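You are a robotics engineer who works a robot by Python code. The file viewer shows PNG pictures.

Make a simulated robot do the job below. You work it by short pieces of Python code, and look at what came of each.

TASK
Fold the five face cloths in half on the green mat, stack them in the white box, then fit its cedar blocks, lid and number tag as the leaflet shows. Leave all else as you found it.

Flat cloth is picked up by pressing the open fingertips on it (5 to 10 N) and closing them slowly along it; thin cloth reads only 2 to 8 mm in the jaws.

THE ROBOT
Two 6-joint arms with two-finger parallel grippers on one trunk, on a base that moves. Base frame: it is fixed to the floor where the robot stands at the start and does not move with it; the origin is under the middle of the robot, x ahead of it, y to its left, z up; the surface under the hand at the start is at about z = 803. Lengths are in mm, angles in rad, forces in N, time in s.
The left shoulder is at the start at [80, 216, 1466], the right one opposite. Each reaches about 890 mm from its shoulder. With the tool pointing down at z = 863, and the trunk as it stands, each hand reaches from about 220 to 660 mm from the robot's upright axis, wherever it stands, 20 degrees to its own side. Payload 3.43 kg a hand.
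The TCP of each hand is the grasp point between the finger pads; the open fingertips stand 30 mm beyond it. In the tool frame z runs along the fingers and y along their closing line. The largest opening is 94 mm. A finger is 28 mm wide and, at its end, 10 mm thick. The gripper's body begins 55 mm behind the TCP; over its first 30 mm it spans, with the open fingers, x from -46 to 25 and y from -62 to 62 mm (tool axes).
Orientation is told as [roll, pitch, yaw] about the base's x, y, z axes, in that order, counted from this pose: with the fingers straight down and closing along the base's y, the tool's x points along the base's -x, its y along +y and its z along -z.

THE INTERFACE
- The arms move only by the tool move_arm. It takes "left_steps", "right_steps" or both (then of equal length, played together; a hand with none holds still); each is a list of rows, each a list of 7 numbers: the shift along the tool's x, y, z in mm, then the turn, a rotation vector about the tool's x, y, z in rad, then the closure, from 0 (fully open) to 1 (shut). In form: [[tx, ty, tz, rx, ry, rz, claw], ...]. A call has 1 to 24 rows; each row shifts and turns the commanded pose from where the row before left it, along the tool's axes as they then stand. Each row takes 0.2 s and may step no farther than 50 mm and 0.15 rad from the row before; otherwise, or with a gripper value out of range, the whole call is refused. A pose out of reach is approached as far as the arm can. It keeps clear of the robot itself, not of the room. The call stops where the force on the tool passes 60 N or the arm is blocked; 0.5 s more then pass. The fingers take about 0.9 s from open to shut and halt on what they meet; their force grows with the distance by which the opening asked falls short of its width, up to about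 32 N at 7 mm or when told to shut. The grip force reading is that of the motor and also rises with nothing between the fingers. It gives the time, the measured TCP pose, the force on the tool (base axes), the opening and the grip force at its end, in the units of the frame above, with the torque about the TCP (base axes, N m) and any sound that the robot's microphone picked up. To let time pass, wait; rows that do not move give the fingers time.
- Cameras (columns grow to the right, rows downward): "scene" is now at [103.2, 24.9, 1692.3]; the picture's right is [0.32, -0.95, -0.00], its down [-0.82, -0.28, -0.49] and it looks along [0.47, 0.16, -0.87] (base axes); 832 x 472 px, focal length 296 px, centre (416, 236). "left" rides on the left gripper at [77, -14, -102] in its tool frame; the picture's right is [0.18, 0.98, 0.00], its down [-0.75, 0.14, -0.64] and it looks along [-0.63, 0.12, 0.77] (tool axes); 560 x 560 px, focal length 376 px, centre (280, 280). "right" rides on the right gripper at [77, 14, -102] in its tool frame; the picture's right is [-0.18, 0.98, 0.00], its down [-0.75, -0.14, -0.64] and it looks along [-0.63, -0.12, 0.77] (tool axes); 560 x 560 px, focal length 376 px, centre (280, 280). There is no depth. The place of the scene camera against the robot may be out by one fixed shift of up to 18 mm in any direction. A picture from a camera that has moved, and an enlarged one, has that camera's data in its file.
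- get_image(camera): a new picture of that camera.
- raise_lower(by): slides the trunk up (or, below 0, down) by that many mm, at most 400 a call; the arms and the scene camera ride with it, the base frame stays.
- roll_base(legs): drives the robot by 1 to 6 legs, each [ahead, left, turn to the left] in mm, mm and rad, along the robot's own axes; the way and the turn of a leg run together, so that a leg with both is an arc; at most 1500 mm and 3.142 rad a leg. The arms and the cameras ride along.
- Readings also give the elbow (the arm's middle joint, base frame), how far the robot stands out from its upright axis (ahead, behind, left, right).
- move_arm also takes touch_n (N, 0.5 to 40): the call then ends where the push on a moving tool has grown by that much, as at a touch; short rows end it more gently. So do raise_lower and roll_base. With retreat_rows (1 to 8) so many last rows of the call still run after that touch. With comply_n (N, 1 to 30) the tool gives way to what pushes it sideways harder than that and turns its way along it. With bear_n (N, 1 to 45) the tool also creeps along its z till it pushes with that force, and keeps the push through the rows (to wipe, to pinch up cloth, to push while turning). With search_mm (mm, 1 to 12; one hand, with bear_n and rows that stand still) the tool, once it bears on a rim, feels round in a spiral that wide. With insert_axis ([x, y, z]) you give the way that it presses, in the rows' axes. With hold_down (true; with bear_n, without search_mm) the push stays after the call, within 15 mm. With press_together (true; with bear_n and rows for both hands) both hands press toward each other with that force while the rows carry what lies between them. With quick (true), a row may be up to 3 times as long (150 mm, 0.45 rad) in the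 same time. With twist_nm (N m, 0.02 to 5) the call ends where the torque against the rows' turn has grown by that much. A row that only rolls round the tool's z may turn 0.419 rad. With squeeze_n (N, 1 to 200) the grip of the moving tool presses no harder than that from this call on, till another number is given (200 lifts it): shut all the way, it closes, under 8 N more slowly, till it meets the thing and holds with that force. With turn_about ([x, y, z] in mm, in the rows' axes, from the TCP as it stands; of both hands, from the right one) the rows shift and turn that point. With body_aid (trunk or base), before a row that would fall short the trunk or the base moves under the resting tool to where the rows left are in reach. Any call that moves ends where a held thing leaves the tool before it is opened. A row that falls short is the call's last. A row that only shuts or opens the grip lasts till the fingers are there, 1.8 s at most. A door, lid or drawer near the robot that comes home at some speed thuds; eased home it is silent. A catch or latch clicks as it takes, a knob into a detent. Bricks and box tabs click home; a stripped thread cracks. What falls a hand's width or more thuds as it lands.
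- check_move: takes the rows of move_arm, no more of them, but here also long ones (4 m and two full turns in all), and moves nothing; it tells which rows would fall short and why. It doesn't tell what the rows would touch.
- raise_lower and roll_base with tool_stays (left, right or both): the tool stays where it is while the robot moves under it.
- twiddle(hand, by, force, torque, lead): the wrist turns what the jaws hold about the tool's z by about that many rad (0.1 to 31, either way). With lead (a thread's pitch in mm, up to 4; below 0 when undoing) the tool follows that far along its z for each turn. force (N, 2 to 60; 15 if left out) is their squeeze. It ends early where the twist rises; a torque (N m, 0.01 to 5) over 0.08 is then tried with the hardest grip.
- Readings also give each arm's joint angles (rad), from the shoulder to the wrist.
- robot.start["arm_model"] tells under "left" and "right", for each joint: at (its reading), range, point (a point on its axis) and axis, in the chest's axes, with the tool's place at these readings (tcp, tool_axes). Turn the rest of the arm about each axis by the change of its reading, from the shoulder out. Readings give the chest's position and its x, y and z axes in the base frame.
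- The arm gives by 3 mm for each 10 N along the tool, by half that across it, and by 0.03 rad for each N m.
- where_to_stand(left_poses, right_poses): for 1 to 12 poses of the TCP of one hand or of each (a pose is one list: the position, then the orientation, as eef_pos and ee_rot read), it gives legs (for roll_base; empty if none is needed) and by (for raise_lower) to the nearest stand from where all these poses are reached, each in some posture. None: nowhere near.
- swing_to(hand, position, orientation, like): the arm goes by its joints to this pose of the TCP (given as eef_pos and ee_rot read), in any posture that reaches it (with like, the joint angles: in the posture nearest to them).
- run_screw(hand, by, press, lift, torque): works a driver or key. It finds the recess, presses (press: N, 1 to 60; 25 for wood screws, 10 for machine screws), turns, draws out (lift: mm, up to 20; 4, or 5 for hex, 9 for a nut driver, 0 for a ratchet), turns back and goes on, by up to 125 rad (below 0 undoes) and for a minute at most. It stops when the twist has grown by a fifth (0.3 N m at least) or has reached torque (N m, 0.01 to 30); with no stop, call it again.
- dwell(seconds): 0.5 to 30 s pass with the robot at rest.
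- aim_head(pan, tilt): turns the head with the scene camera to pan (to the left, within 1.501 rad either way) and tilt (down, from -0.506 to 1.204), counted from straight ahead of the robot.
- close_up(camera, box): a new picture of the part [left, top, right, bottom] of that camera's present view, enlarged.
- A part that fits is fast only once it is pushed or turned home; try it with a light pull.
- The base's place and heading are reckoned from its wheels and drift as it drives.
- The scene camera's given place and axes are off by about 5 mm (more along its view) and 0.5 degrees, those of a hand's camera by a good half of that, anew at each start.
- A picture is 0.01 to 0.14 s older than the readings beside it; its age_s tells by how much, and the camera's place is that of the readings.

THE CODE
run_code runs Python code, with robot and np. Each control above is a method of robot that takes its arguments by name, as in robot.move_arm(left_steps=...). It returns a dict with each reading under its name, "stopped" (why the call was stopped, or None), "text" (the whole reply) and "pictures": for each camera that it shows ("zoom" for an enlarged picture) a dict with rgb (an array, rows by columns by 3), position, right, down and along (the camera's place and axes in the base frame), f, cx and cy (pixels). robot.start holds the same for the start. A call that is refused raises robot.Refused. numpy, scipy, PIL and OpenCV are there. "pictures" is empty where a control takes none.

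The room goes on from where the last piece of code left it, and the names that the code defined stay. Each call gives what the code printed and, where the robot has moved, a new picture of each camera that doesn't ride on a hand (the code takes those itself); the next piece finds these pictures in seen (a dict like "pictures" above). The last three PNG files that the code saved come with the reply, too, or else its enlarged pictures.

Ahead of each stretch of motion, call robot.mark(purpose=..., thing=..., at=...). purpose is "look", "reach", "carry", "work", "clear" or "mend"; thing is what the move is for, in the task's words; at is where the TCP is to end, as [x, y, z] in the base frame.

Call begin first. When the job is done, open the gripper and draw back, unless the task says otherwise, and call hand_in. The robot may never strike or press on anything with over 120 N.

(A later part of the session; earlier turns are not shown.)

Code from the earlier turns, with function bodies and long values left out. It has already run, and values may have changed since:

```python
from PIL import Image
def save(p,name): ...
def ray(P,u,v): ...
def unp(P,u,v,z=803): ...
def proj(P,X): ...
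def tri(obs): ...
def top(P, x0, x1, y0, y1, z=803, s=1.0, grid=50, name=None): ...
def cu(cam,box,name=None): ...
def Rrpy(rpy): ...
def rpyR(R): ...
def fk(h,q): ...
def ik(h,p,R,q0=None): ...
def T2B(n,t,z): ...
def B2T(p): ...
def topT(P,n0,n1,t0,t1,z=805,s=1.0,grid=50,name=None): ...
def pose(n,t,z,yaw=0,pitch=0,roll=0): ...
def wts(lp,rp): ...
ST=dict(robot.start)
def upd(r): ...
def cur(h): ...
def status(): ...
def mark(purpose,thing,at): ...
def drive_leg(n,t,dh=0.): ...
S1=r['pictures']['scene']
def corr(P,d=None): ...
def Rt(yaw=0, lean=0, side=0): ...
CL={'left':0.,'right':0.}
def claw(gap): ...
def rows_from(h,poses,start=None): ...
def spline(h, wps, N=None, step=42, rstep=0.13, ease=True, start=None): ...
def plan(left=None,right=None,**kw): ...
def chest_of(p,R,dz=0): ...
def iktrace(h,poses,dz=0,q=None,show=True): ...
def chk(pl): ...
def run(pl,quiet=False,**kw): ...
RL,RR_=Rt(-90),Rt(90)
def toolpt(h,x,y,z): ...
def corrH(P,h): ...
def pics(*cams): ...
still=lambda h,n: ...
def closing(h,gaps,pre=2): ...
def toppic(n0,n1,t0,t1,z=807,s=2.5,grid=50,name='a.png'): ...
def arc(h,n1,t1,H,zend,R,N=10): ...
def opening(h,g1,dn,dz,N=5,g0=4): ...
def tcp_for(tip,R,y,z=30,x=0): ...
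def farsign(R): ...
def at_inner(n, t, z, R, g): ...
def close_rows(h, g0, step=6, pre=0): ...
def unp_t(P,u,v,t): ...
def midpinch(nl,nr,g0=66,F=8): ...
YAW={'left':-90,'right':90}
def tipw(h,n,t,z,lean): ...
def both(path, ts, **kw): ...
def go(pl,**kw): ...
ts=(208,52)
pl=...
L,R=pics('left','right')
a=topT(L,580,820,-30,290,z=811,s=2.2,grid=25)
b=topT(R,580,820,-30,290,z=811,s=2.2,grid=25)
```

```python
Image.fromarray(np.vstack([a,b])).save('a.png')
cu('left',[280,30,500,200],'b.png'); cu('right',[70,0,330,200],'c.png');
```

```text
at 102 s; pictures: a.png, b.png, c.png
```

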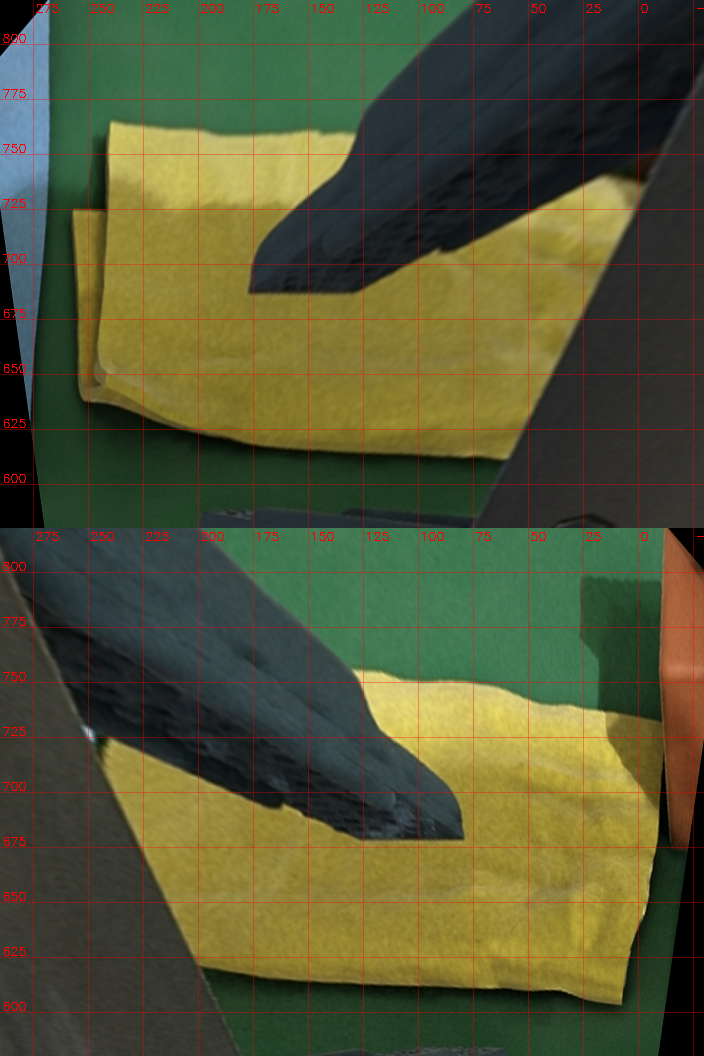

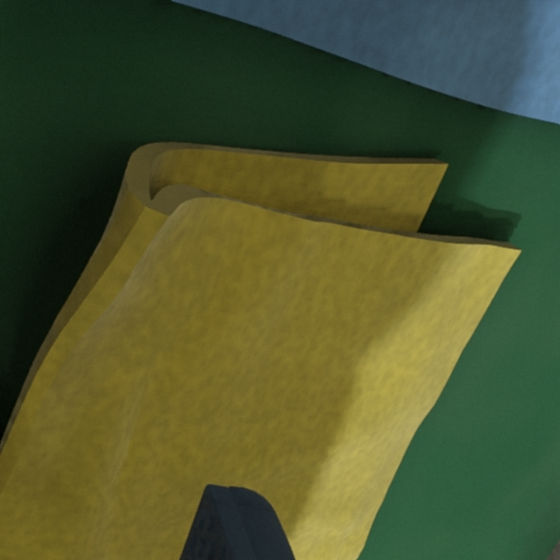

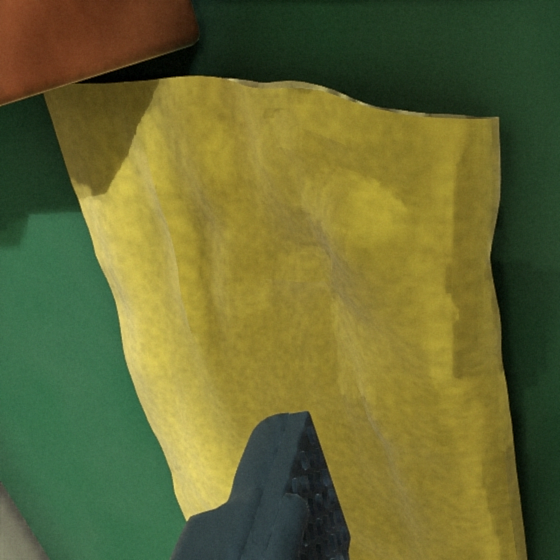

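```python
G=66
pl=plan(left=[((500,206,880),Rt(-90,14),claw(G)),((449,205,855),RL)],right=[((500,48,880),Rt(90,14),claw(G)),((443,46,855),RR_)],step=35,rstep=.09)
r=chk(pl)
for h,t,t2 in(('left',205,-55),('right',46,-214)):
    iktrace(h,[tipw(h,449,t,807,0),tipw(h,475,t,870,14),tipw(h,530,t-50,932,24),tipw(h,585,t2,932,22),tipw(h,520,t2,872,22),tipw(h,445,t2,819,26)])
```

```text
left hand would fall short: row 6, 7 (row 6: joint 5 at its end (1 is at the shoulder); short by 7.0 mm and 0.052 rad; the last pose is in reach with the trunk moved by 50.0 mm; with body_aid the robot looks for a place from which the rows are in reach)
right hand would fall short: row 7 (row 7: joint 5 at its end (1 is at the shoulder); short by 7.0 mm and 0.035 rad; the last pose is in reach with the trunk moved by 50.0 mm; with body_aid the robot looks for a place from which the rows are in reach)
left [449. 205. 837.] err 0.4 [ 0.25 -0.25  2.26 -0.   -2.01 -1.82] elbow [155. 130. 941.] wrist [ 448.  205. 1042.]
left [468. 205. 899.] err 0.0 [ 0.29 -0.27  2.46  0.07 -1.96 -1.82] elbow [151. 126. 941.] wrist [ 418.  205. 1098.]
left [518. 155. 959.] err 0.0 [ 0.05 -0.14  2.54  0.02 -1.98 -1.61] elbow [194. 142. 937.] wrist [ 434.  155. 1147.]
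left [574. -55. 960.] err 3.1 [-0.6   0.17  2.18 -0.24 -2.01 -1.11] elbow [288.  88. 950.] wrist [ 495.  -54. 1147.]
left [509. -55. 900.] err 0.0 [-0.72 -0.05  2.24 -0.26 -1.88 -0.97] elbow [221. 131. 937.] wrist [ 432.  -55. 1090.]
left [432. -55. 846.] err 0.0 [-0.97 -0.29  2.25 -0.37 -1.69 -0.69] elbow [169. 199. 943.] wrist [ 342.  -55. 1030.]
right [449.  46. 837.] err 0.0 [-0.95  0.19  1.78 -0.   -1.97 -0.63] elbow [ 269. -202.  952.] wrist [ 449.   46. 1042.]
right [468.  46. 899.] err 1.2 [-1.01  0.2   1.95 -0.23 -2.01 -0.68] elbow [ 265. -196.  953.] wrist [ 418.   45. 1097.]
right [518.  -4. 959.] err 5.2 [-0.9   0.19  2.14 -0.36 -2.01 -0.89] elbow [ 272. -207.  952.] wrist [ 432.   -6. 1143.]
right [ 574. -214.  960.] err 2.4 [-0.25  0.05  2.35 -0.1  -2.01 -1.38] elbow [ 260. -275.  941.] wrist [ 495. -214. 1148.]
right [ 509. -214.  900.] err 0.0 [-0.32 -0.23  2.4  -0.12 -1.81 -1.3 ] elbow [ 164. -302.  939.] wrist [ 432. -214. 1090.]
right [ 432. -214.  846.] err 0.0 [-0.5  -0.56  2.42 -0.21 -1.46 -1.09] elbow [  66. -366.  974.] wrist [ 342. -214. 1030.]
at 102 s; pictures: scene
```

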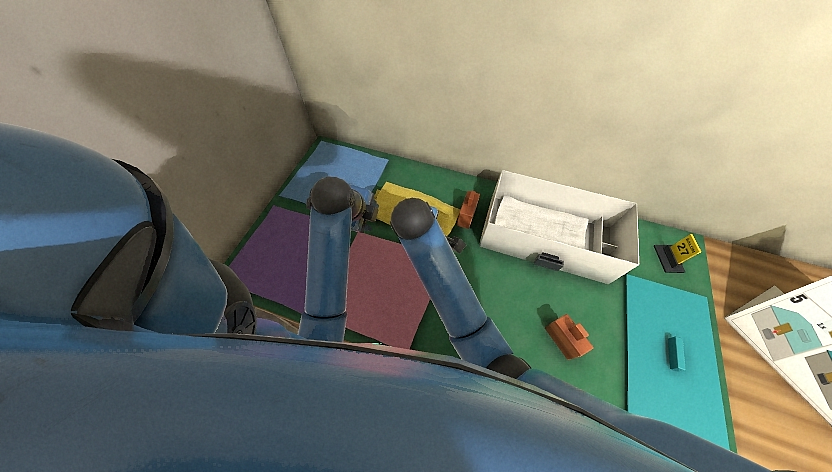

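```python
mark('reach','pink face cloth',(449,205,837))
r=upd(robot.raise_lower(by=130,tool_stays='both')); status()
pl=plan(left=[((500,206,880),Rt(-90,14),claw(G)),((449,205,855),RL)],right=[((500,48,880),Rt(90,14),claw(G)),((443,46,855),RR_)],step=35,rstep=.09)
go(pl); status(); L,R=pics('left','right')
```

```text
left [576.9 207.4 900.4] [ 26.2  -0.1 -90.1] F [-1.   1.   1.2] gap 49.9 gf 0.1 q [ 0.23 -0.19  0.    1.93  0.11 -1.3  -1.81]
right [576.7  52.4 900.9] [-25.8   0.   90. ] F [ 2.   0.3 -2. ] gap 49.7 gf 0.0 q [-0.88  0.24  0.    1.44 -0.35 -1.4  -0.68]
t 104.9 base [125.6 -73.4] -0.001 chest z 1430.5 stopped None
left [448.8 204.7 855.7] [  0.    0.1 -89.7] F [ 0.3 -1.1  0.8] gap 66.0 gf 0.1 q [ 0.25 -0.3   0.    1.94 -0.   -1.65 -1.82]
right [442.6  46.5 855.5] [-0.3  0.3 90.1] F [1.9 1.  1. ] gap 65.1 gf 0.0 q [-0.96  0.15  0.    1.48 -0.01 -1.64 -0.61]
t 106.7 base [125.6 -73.4] -0.001 chest z 1430.5 stopped None
at 107 s; pictures: scene, left.png, right.png
```

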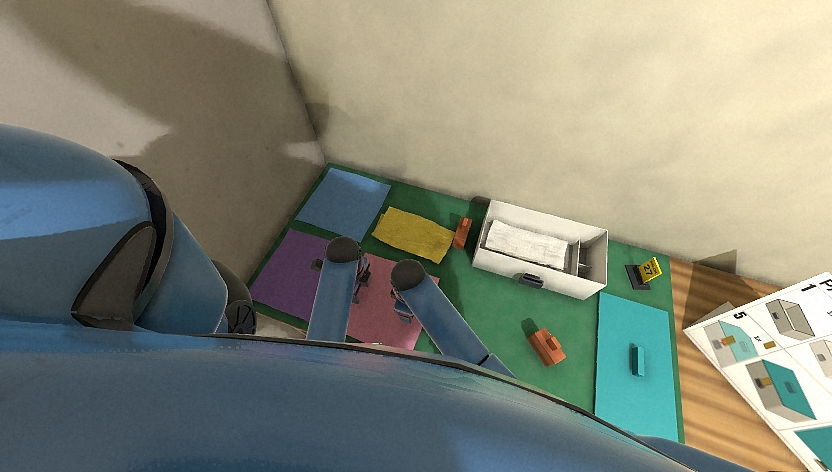

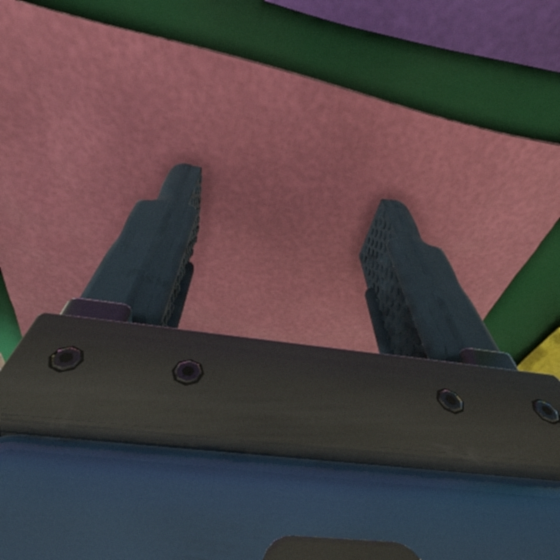

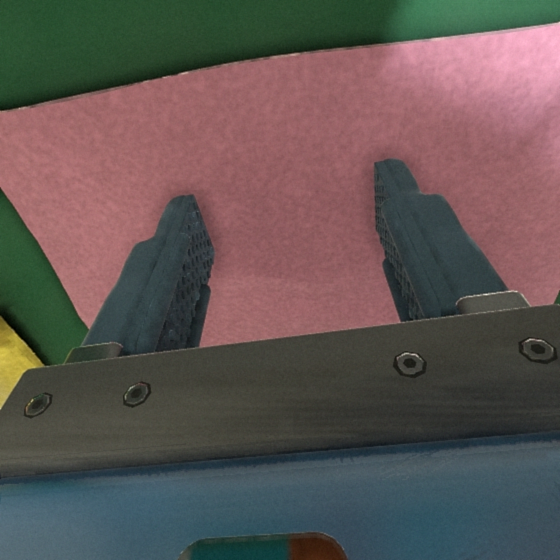

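```python
for P,u,v in[(L,2,272),(L,20,338),(L,558,205),(L,484,318),(R,556,300),(R,2,190),(R,87,328)]: print(B2T(unp(P,u,v,807)))
midpinch(449,443)
L,R=pics('left','right')
a=topT(L,300,590,-30,290,z=807,s=1.8,grid=25); b=topT(R,300,590,-30,290,z=807,s=1.8,grid=25)
Image.fromarray(np.hstack([a,b])).save('a.png')
```

```text
[314.35 136.44 807.  ]
[310.87  84.26 807.  ]
[569.35 224.05 807.  ]
[574.9  151.79 807.  ]
[311.15 133.05 807.  ]
[564.97  20.78 807.  ]
[572.69 108.11 807.  ]
left [449.8 204.5 837.4] [  0.    0.2 -90.3] F [-1.5  1.7  3.3] gap 49.9 gf 0.3 q [ 0.25 -0.29  0.    1.88 -0.   -1.59 -1.82]
right [443.6  46.8 837.1] [ 0.1 -0.1 90. ] F [0.9 0.6 1.8] gap 49.5 gf 1.0 q [-0.96  0.16  0.    1.42  0.   -1.57 -0.62]
t 110.2 base [125.6 -73.4] -0.001 chest z 1430.4 stopped stopped in row 7 (left hand): the held thing left the tool; the commanded pose is now the measured one
at 110 s; pictures: scene, left.png, right.png, a.png
```

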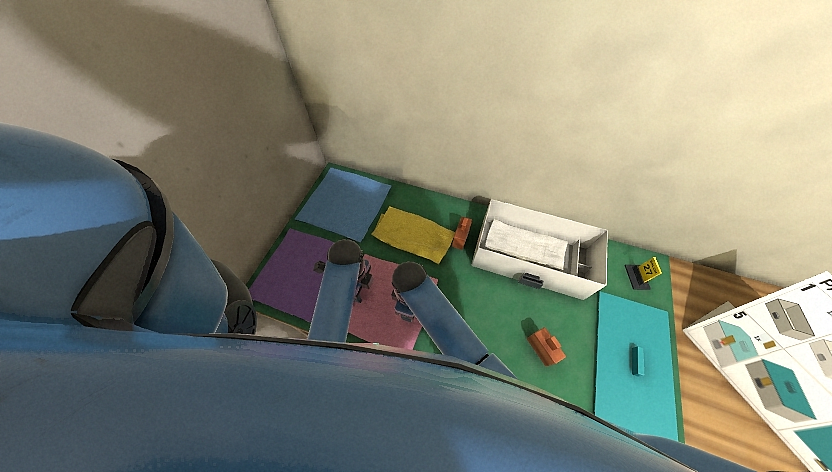

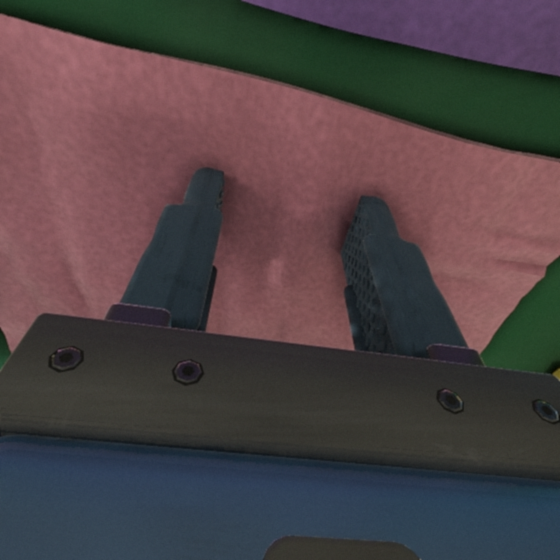

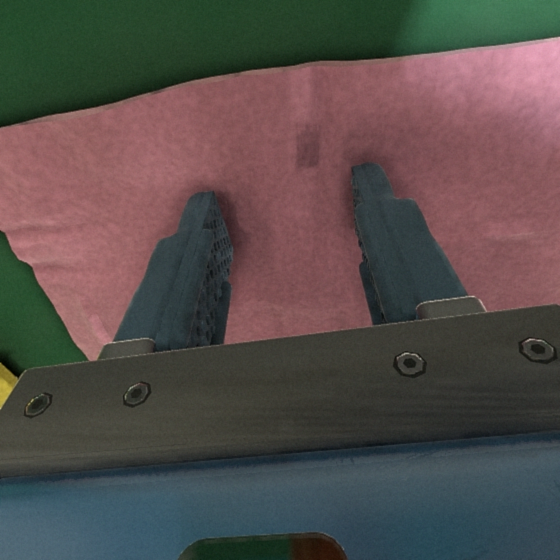

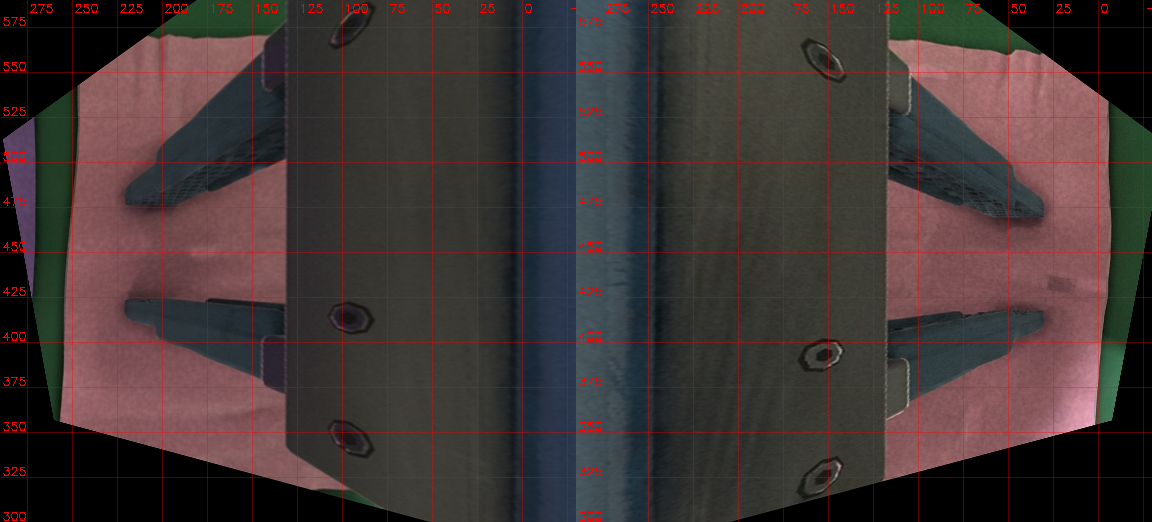

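```python
def closing2(h,g0,step=5,pre=4):
    gs=list(np.arange(g0-step,3,-step))+[0,0,0,0]
    return still(h,pre)+[[0,0.02*(-1)**i,0,0,0,0,claw(g)] for i,g in enumerate(gs)]
CL.update(left=claw(50),right=claw(50))
r=upd(robot.move_arm(left_steps=closing2('left',50,pre=5),right_steps=closing2('right',50,pre=5),bear_n=9)); CL.update(left=1.,right=1.); status()
L,R=pics('left','right')
a=topT(L,300,590,-30,290,z=807,s=1.8,grid=25); b=topT(R,300,590,-30,290,z=807,s=1.8,grid=25)
Image.fromarray(np.hstack([a,b])).save('a.png')
```

```text
left [452.1 204.5 838. ] [  0.4   0.3 -90.3] F [ 0.3 -0.3  9.6] gap 8.4 gf 16.7 q [ 0.25 -0.29  0.    1.88 -0.   -1.59 -1.82]
right [445.8  48.  836.6] [-0.5 -0.5 89.8] F [6.1 0.7 9.5] gap 7.9 gf 17.9 q [-0.96  0.16  0.    1.41 -0.   -1.56 -0.61]
t 115.5 base [125.6 -73.4] -0.001 chest z 1430.6 stopped None
at 116 s; pictures: scene, left.png, right.png, a.png
```

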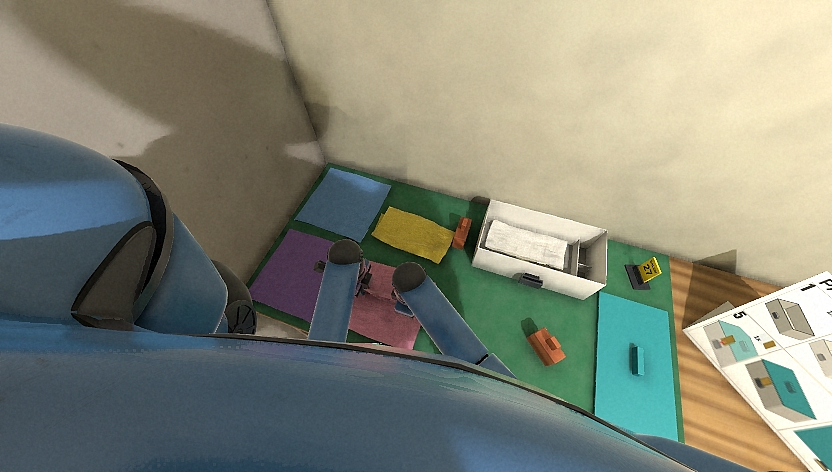

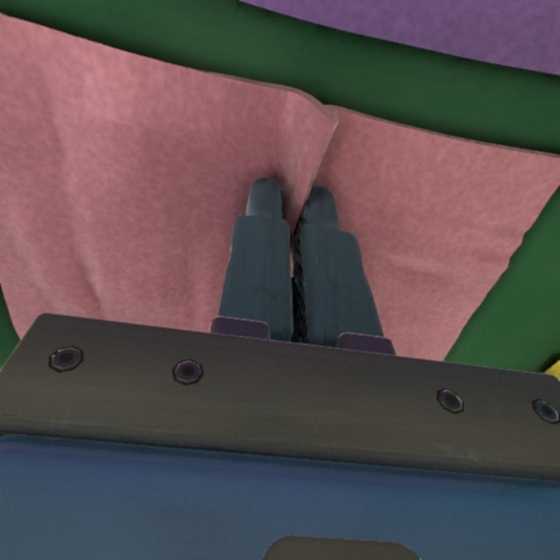

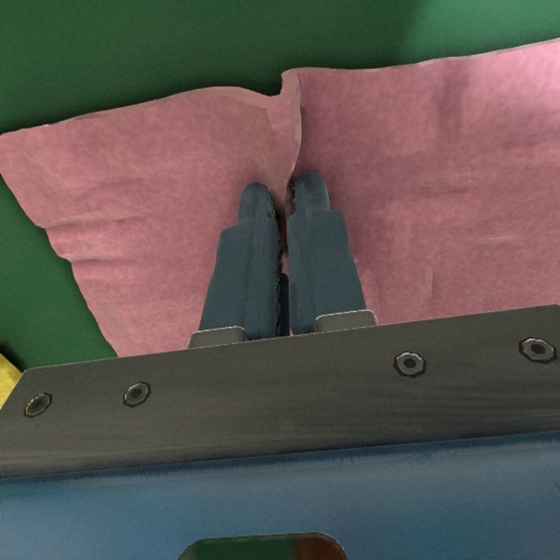

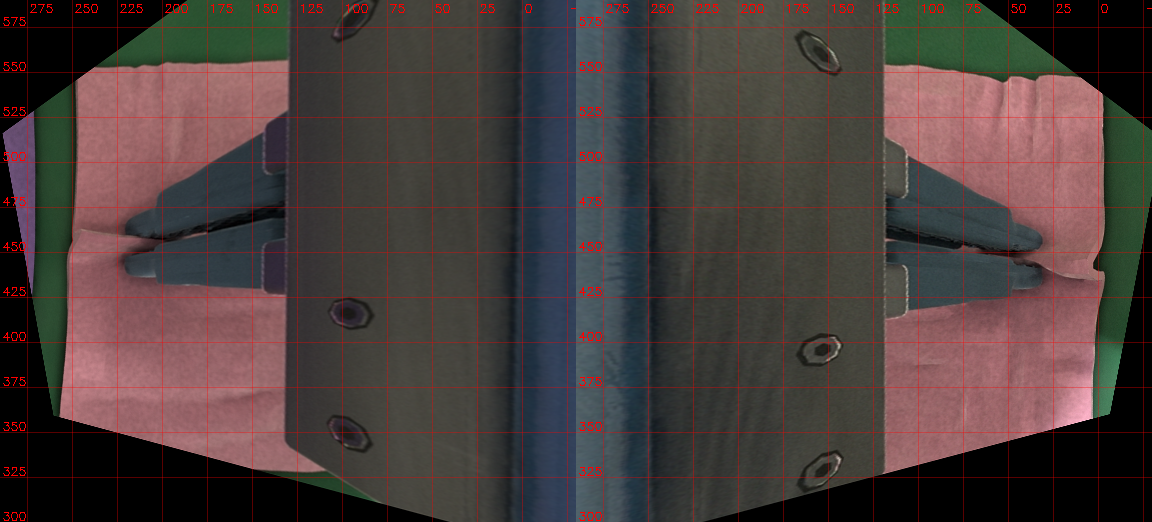

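```python
mark('work','pink face cloth',(435,-60,845))
pl=plan(left=[tipw('left',458,204,870,3),tipw('left',485,160,946,10),tipw('left',560,-10,948,12),tipw('left',583,-60,945,12)],
        right=[tipw('right',455,48,870,3),tipw('right',485,4,946,10),tipw('right',560,-166,948,12),tipw('right',583,-216,945,12)],step=27,rstep=.06)
go(pl); status()
zl=cu('left',[130,0,450,320],'a.png'); zr=cu('right',[120,0,440,320],'b.png')
```

```text
left [575.1 -60.7 969.4] [ 11.8   0.  -90. ] F [-0.1  2.2  1.9] gap 4.6 gf 32.3 q [-0.56  0.12  0.    1.87 -0.11 -1.81 -1.05]
right [ 576.8 -216.5  970.2] [-11.4   0.4  90.4] F [1.4 2.  0.2] gap 4.6 gf 32.2 q [-0.22 -0.01  0.    2.02 -0.05 -1.82 -1.38]
t 119.9 base [125.6 -73.4] -0.001 chest z 1430.5 stopped None
at 121 s; pictures: scene, a.png, b.png
```

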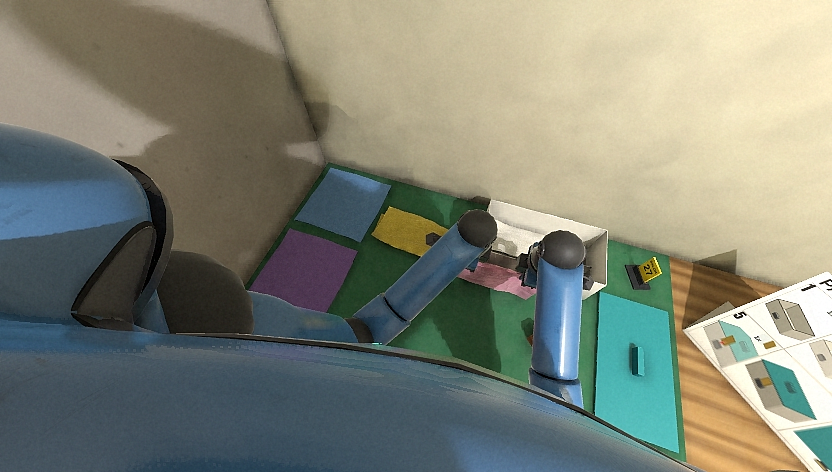

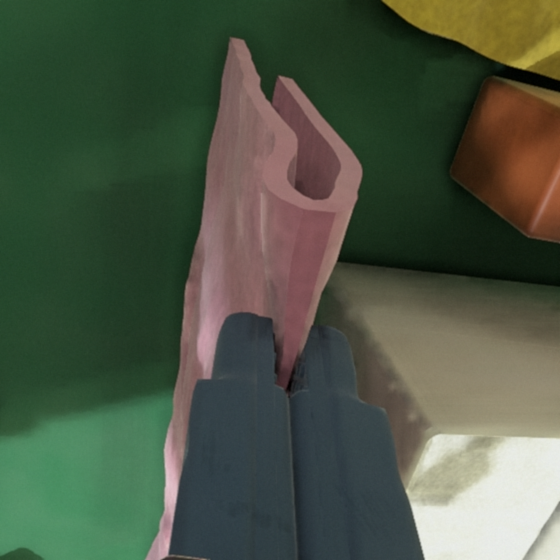

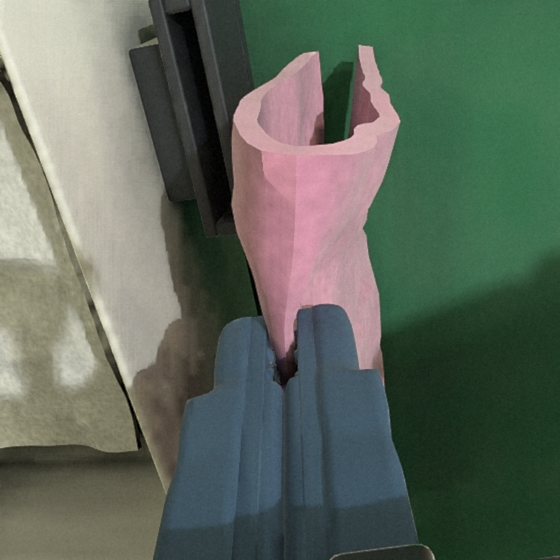

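```python
ts=(-60,-216)
go(both([(560,922,13),(505,872,17),(452,826,22)],ts,step=17,rstep=.06)); status()
L,R=pics('left','right')
a=topT(L,400,620,-300,20,z=810,s=2.2,grid=25); b=topT(R,400,620,-300,20,z=810,s=2.2,grid=25)
Image.fromarray(np.vstack([a,b])).save('a.png')
```

```text
left [441.2 -60.2 854.2] [ 21.8   0.1 -89.7] F [1.4 2.3 1.7] gap 4.6 gf 32.1 q [-0.91 -0.27  0.    1.87 -0.31 -1.38 -0.63]
right [ 440.9 -215.5  854.1] [-22.2  -0.3  89.8] F [ 2.5  1.3 -0.5] gap 4.4 gf 32.2 q [-0.43 -0.51  0.    2.03 -0.17 -1.18 -1.1 ]
t 124.0 base [125.6 -73.4] -0.001 chest z 1430.5 stopped None
at 124 s; pictures: scene, left.png, right.png, a.png
```

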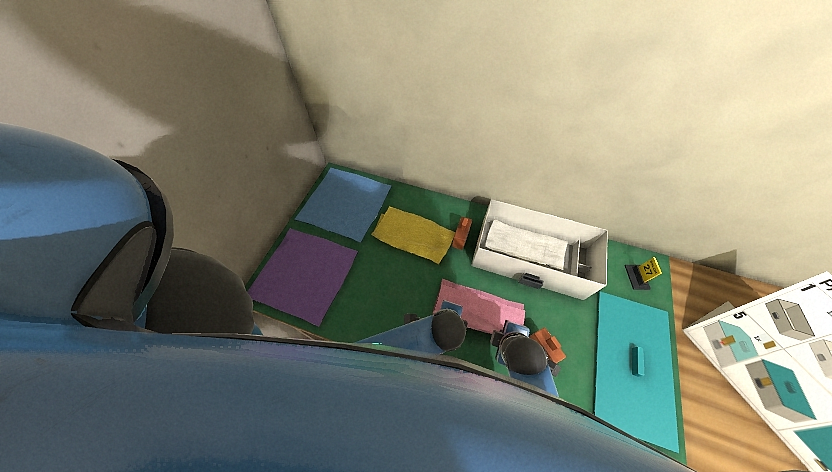

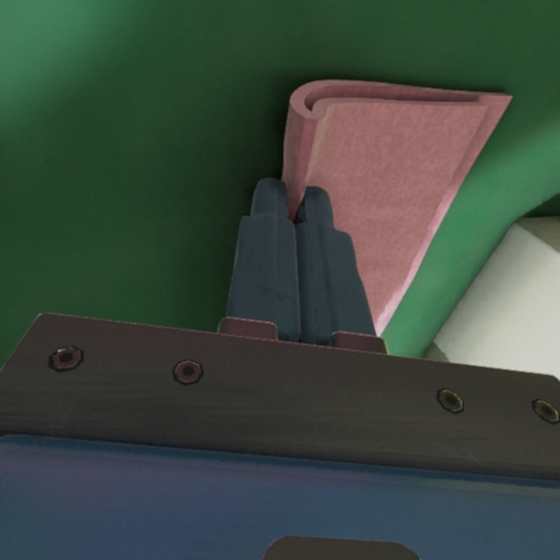

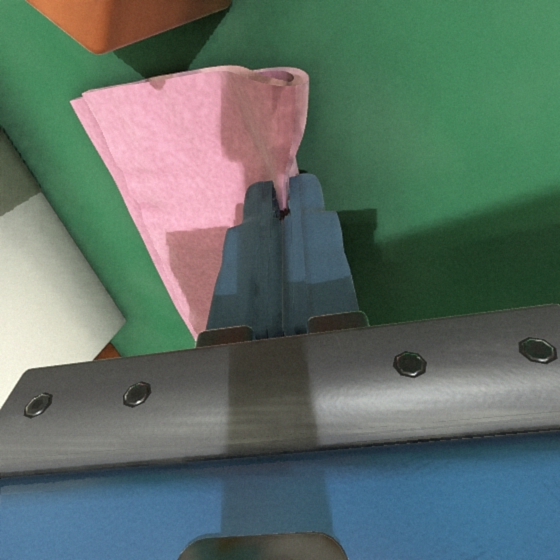

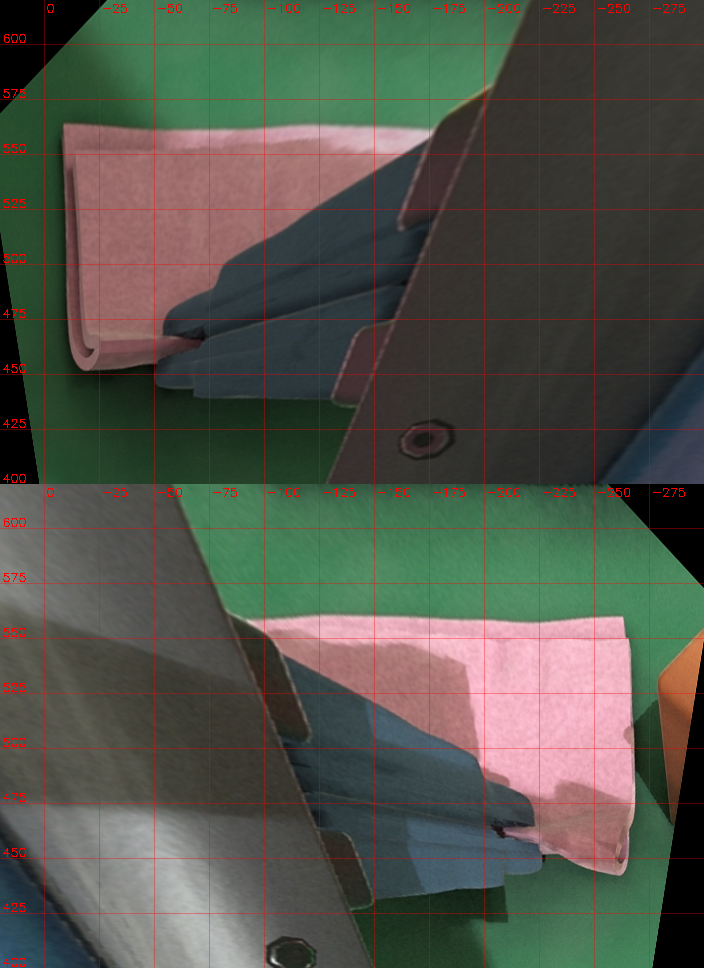

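```python
go(both([(432,818,26)],ts,N=4))
mark('clear','pink face cloth',(400,-60,905))
pl={h:[(cur(h)[0]+np.array(d),Rt(YAW[h],l),claw(g)) for d,l,g in (((0,0,1),26,14),((-3,0,3),26,28),((-8,0,7),26,34),((-14,0,18),24,34),((-16,0,38),20,45),((-14,0,60),16,60))] for h in('left','right')}
go(pl); status()
L,R=pics('left','right')
a=topT(L,380,600,-300,20,z=810,s=2.2,grid=25); b=topT(R,380,600,-300,20,z=810,s=2.2,grid=25)
Image.fromarray(np.vstack([a,b])).save('a.png')
```

```text
left [403.7 -59.8 904.4] [ 16.4   0.1 -90.2] F [-0.6  2.   0.8] gap 59.8 gf 0.0 q [-0.97 -0.3   0.    2.08 -0.24 -1.61 -0.63]
right [ 405.  -216.3  905.1] [-15.9  -0.1  90.2] F [ 1.6  0.6 -1.5] gap 60.3 gf 0.2 q [-0.47 -0.56  0.    2.24 -0.12 -1.43 -1.1 ]
t 127.0 base [125.6 -73.4] -0.001 chest z 1430.5 stopped None
at 127 s; pictures: scene, left.png, right.png, a.png
```

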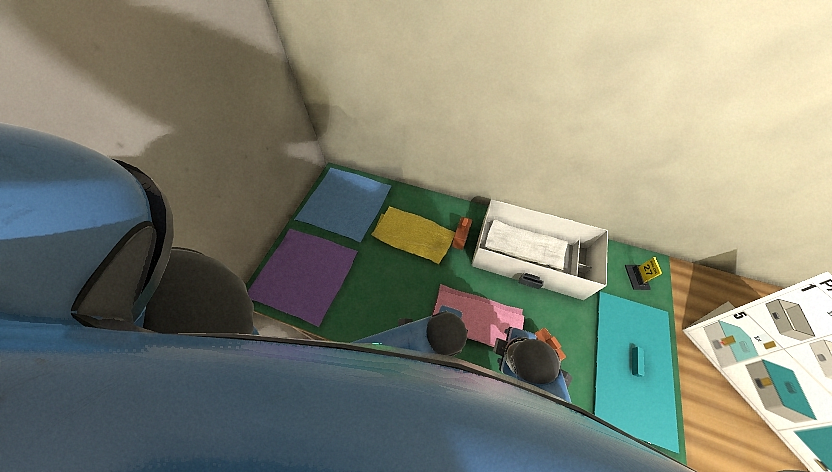

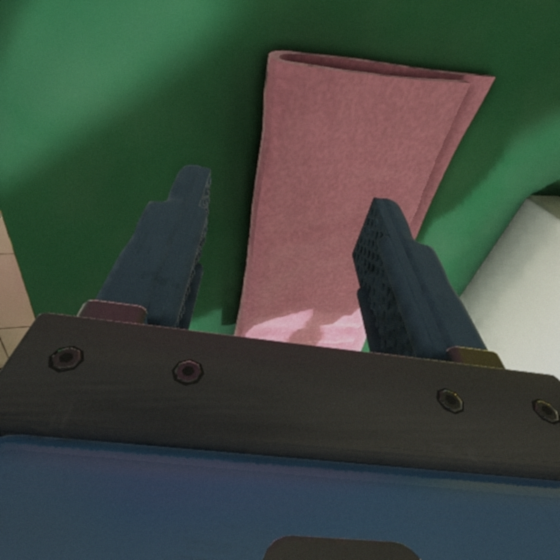

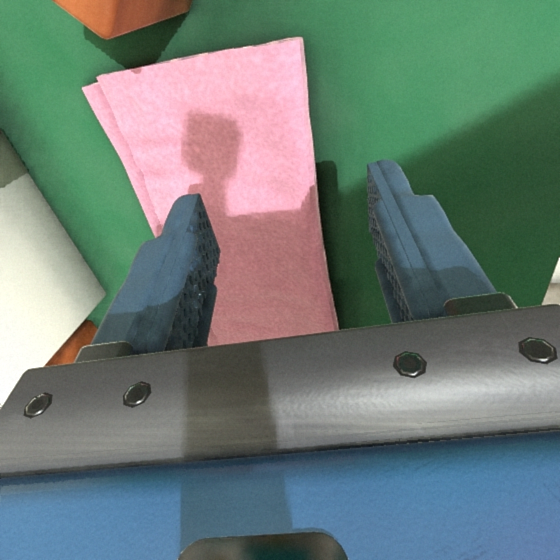

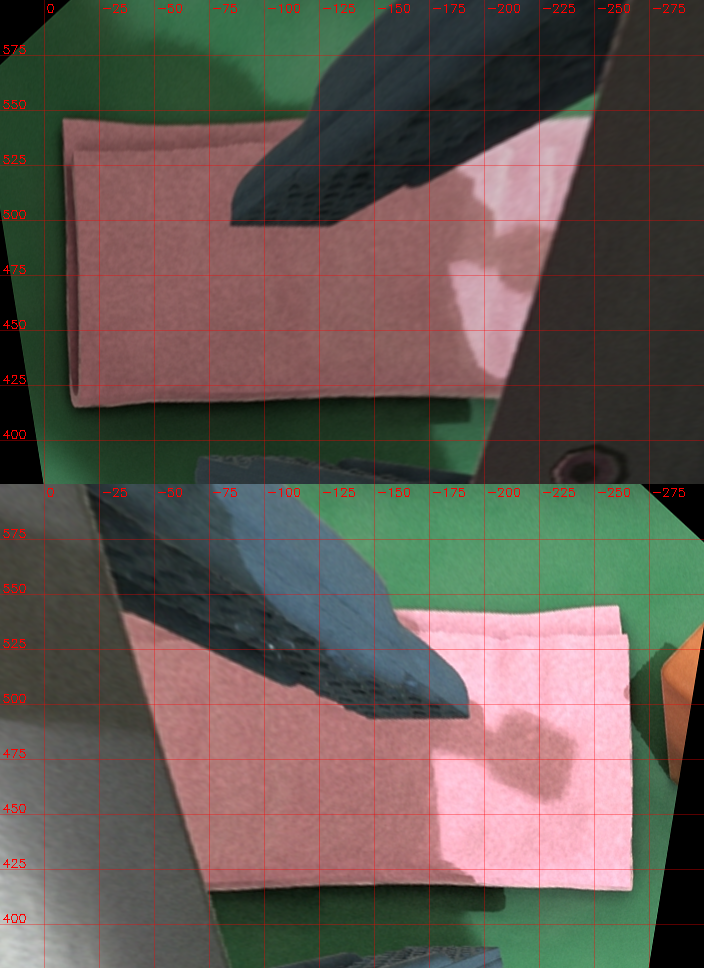

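```python
YAW['left']=90
pl=plan(left=[((440,80,900),Rt(0,6),claw(66)),((450,210,885),Rt(90))],right=[((440,-110,900),Rt(90,6),claw(66)),((450,38,885),Rt(90))],step=45,rstep=.145,ease=False)
print(len(pl['left'])); r=chk(pl)
iktrace('left',pl['left'][::5]+pl['left'][-1:]); iktrace('right',pl['right'][-1:]);
```

```text
22
every row is in reach
left [408. -47. 904.] err 0.0 [-0.92 -0.32  2.09 -0.22 -1.61 -0.53] elbow [ 161.  205. 1075.] wrist [ 353.  -49. 1102.]
left [428.  17. 903.] err 0.0 [-0.63 -0.36  2.13 -0.14 -1.64 -0.1 ] elbow [ 133.  198. 1078.] wrist [ 390.   10. 1104.]
left [440.  80. 900.] err 0.0 [-0.29 -0.38  2.14 -0.03 -1.66  0.28] elbow [ 113.  171. 1080.] wrist [ 418.   80. 1104.]
left [446. 140. 895.] err 0.0 [-0.03 -0.36  2.11 -0.02 -1.7   0.74] elbow [ 116.  146. 1078.] wrist [ 435.  136. 1100.]
left [450. 199. 887.] err 0.0 [ 0.22 -0.3   2.05 -0.   -1.73  1.21] elbow [ 137.  127. 1074.] wrist [ 448.  197. 1092.]
left [450. 210. 885.] err 0.0 [ 0.27 -0.29  2.03  0.   -1.74  1.3 ] elbow [ 142.  125. 1073.] wrist [ 450.  210. 1090.]
right [450.  38. 885.] err 0.0 [-0.93  0.14  1.59 -0.   -1.73 -0.64] elbow [ 259. -218. 1077.] wrist [ 450.   38. 1090.]
at 127 s; pictures: scene
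```

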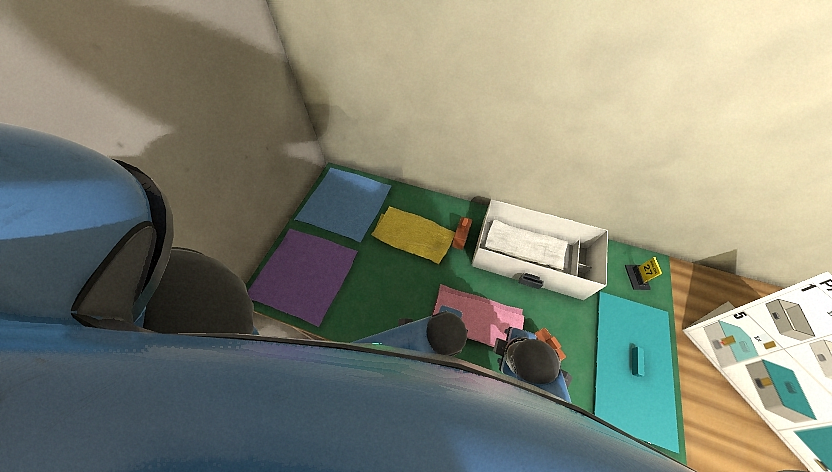

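```python
Zp=toppic(280,900,220,600,s=1.7,name='a.png')
S=corr(robot.get_image(camera='scene')['pictures']['scene'])
for P,uv in((S,[(268,0),(298,82),(326,158)]),(corr(S1),[(240,0),(275,85),(305,150)])):
    for u,v in uv:
        o,d=ray(P,u,v); o=B2T(o); d=B2T(d); print([(o+d*(n-o[0])/d[0]).round() for n in(875,890)])
```

```text
[array([ 875.,  539., 1327.]), array([ 890.,  552., 1320.])]
[array([ 875.,  539., 1128.]), array([ 890.,  552., 1116.])]
[array([875., 538., 826.]), array([890., 552., 807.])]
[array([ 875.,  547., 1334.]), array([ 890.,  561., 1326.])]
[array([ 875.,  554., 1106.]), array([ 890.,  568., 1094.])]
[array([875., 546., 833.]), array([890., 561., 814.])]
at 127 s; pictures: a.png
```

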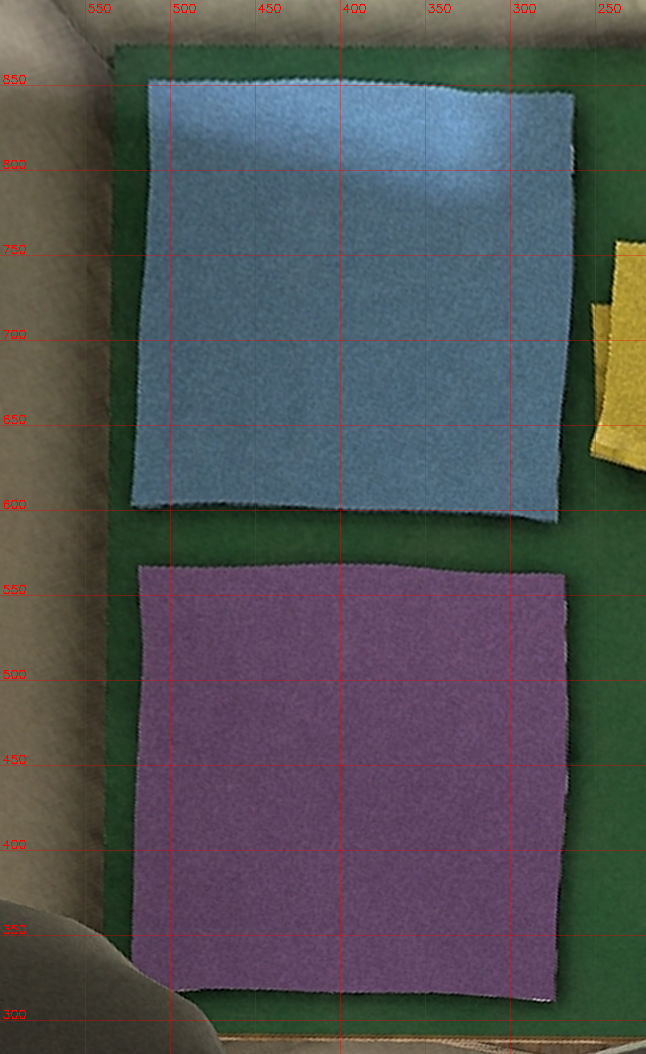

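```python
mark('reach','purple face cloth',(446,477,837))
run(pl,quiet=True)
r=upd(robot.roll_base(legs=[drive_leg(122,190)])); status(); print(ST['stands out'],B2T(ST['left_elbow']))
L,R=pics('left','right')
a=topT(L,290,590,240,560,z=807,s=1.8,grid=25); b=topT(R,290,590,240,560,z=807,s=1.8,grid=25)
Image.fromarray(np.hstack([a,b])).save('a.png')
```

```text
left [447.3 472.3 885. ] [ 0.1  0.2 90. ] F [-1.5  2.2  0.7] gap 65.8 gf 0.1 q [ 0.27 -0.28  0.    2.03  0.   -1.74  1.3 ]
right [447.9 299.6 883.8] [ 0.   0.  89.8] F [2.5 1.7 0.4] gap 66.2 gf 0.0 q [-0.93  0.14  0.    1.58 -0.   -1.73 -0.64]
t 134.4 base [125.1 191. ] -0.0 chest z 1430.5 stopped None
[380.0, 380.0, 370.0, 370.0] [ 140.38  388.67 1073.  ]
at 134 s; pictures: scene, left.png, right.png, a.png
```

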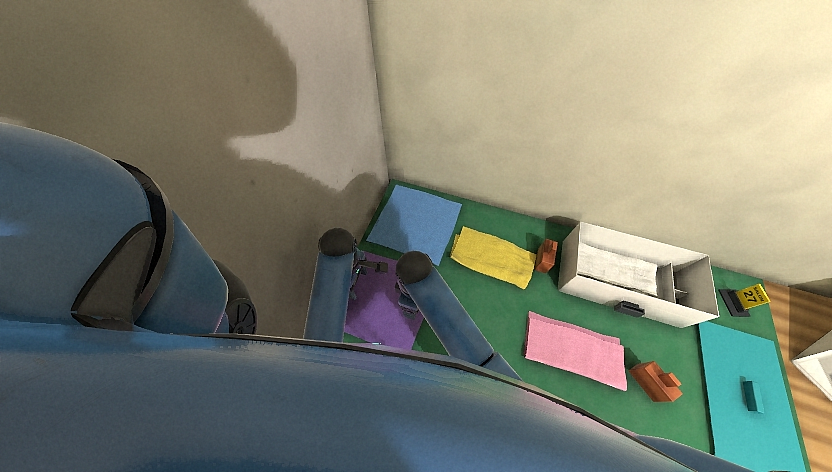

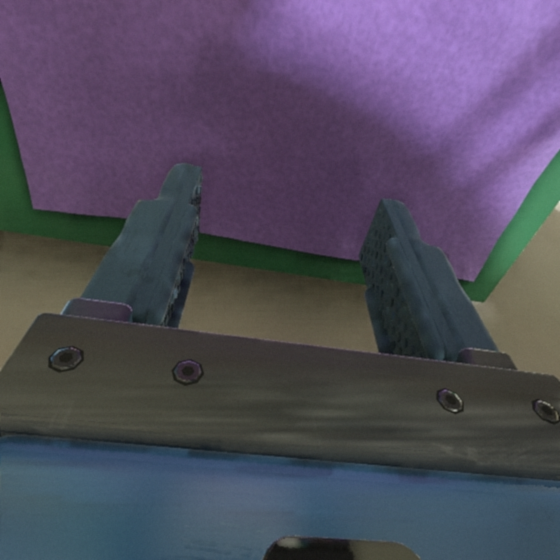

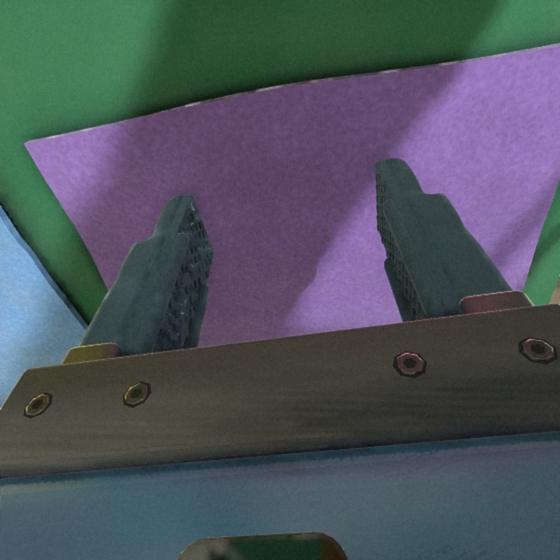

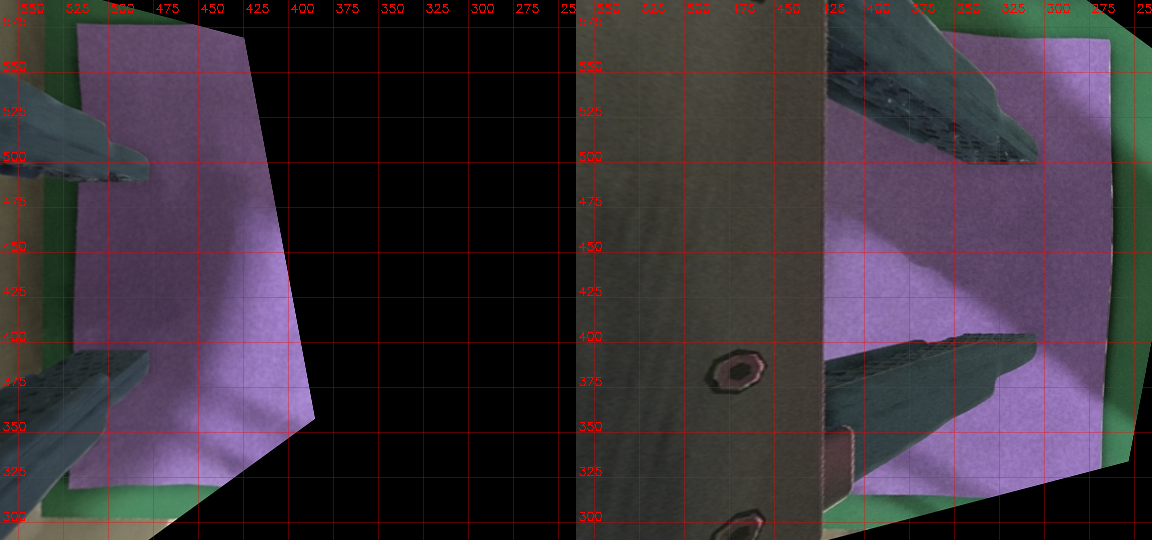

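```python
def midpinch(pl_,pr_,g0=66,F=9):
    go(plan(left=[((*pl_,838),Rt(YAW['left']))],right=[((*pr_,838),Rt(YAW['right']))],step=18))
    r=upd(robot.move_arm(left_steps=closing2('left',g0,pre=5),right_steps=closing2('right',g0,pre=5),bear_n=F))
    if not r['stopped']: CL.update(left=1.,right=1.)
    status()
midpinch((451,475),(444,304))
L,R=pics('left','right')
a=topT(L,290,590,240,560,z=807,s=1.8,grid=25); b=topT(R,290,590,240,560,z=807,s=1.8,grid=25)
Image.fromarray(np.hstack([a,b])).save('a.png')
```

```text
left [450.4 477.1 837.4] [ 0.1  0.2 90. ] F [-2.   1.7  3.8] gap 54.6 gf 1.1 q [ 0.28 -0.27  0.    1.87  0.   -1.6   1.29]
right [443.6 306.5 837.1] [ 0.2  0.1 89.8] F [0.4 0.6 1.7] gap 54.6 gf 0.2 q [-0.94  0.15  0.    1.42  0.   -1.58 -0.62]
t 138.7 base [123.6 189.2] 0.003 chest z 1430.3 stopped stopped in row 7 (right hand): the held thing left the tool; the commanded pose is now the measured one
at 139 s; pictures: scene, left.png, right.png, a.png
```

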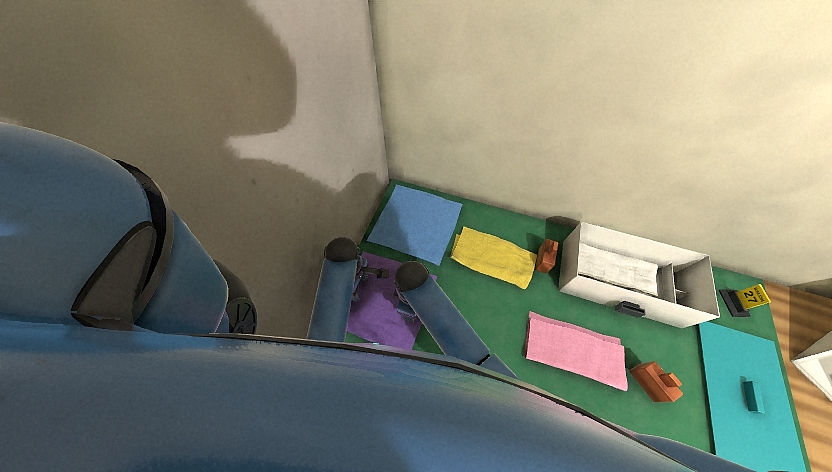

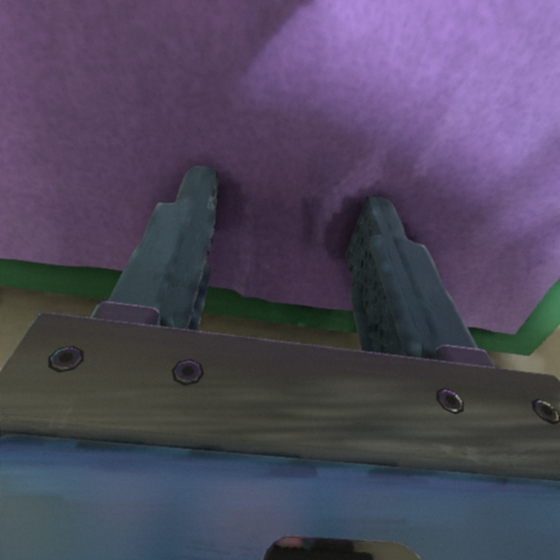

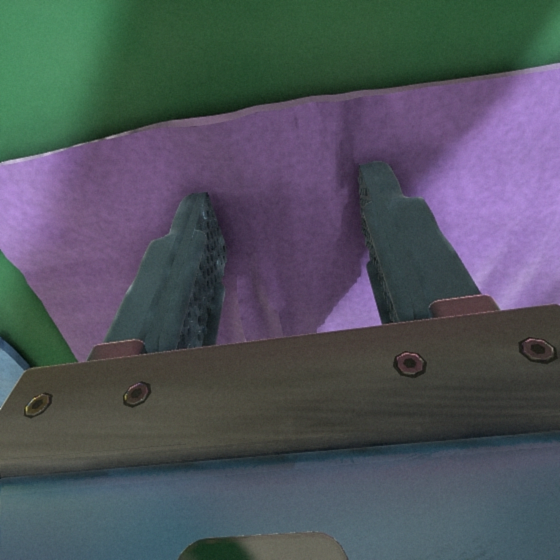

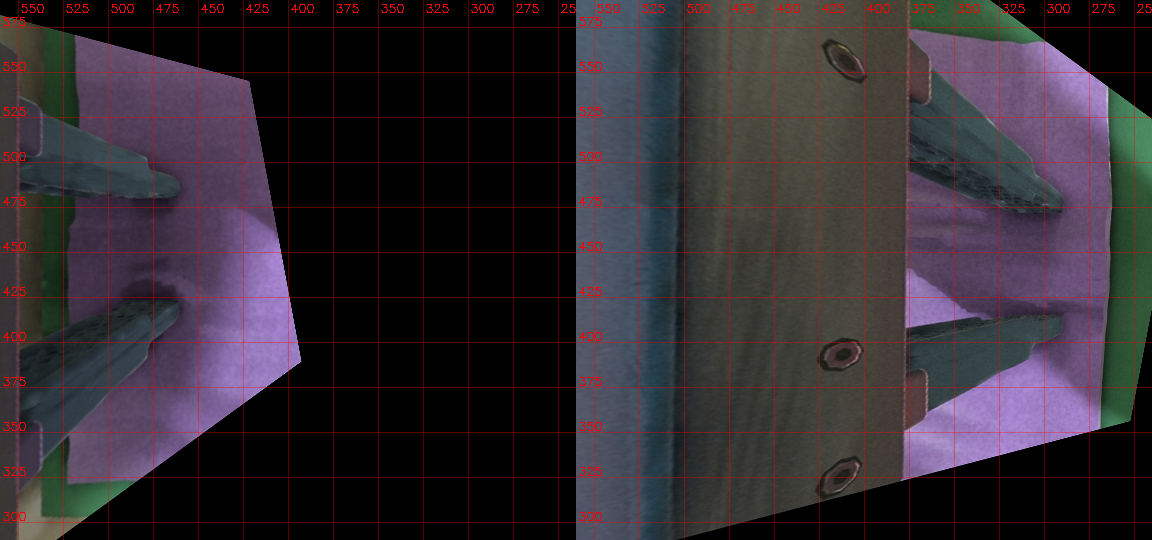

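```python
def finish_pinch(F=9):
    for k in range(4):
        g={h:ST[h+'_finger_gap'] for h in('left','right')}; g0=max(g.values())
        for h in g: CL[h]=claw(g0)
        r=upd(robot.move_arm(left_steps=closing2('left',g0,pre=4),right_steps=closing2('right',g0,pre=4),bear_n=F))
        if not r['stopped']: break
        print(r['stopped'])
        if 'held thing' not in r['stopped']: break
    CL.update(left=1.,right=1.); status()
finish_pinch()
L,R=pics('left','right')
a=topT(L,290,590,240,560,z=807,s=1.8,grid=25); b=topT(R,290,590,240,560,z=807,s=1.8,grid=25)
Image.fromarray(np.hstack([a,b])).save('a.png')
```

```text
stopped in row 6 (right hand): the held thing left the tool; the commanded pose is now the measured one
stopped in row 7 (left hand): the held thing left the tool; the commanded pose is now the measured one
left [453.4 477.  837.2] [-0.5 -0.4 90.1] F [ 0.4 -1.  10.7] gap 7.5 gf 24.0 q [ 0.27 -0.27  0.    1.86 -0.   -1.58  1.3 ]
right [445.3 308.3 837.3] [-0.3 -0.1 89.9] F [1.7 1.3 8.1] gap 6.4 gf 18.5 q [-0.94  0.16  0.    1.42 -0.   -1.57 -0.62]
t 147.4 base [123.6 189.2] 0.003 chest z 1430.6 stopped None
at 147 s; pictures: scene, left.png, right.png, a.png
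```

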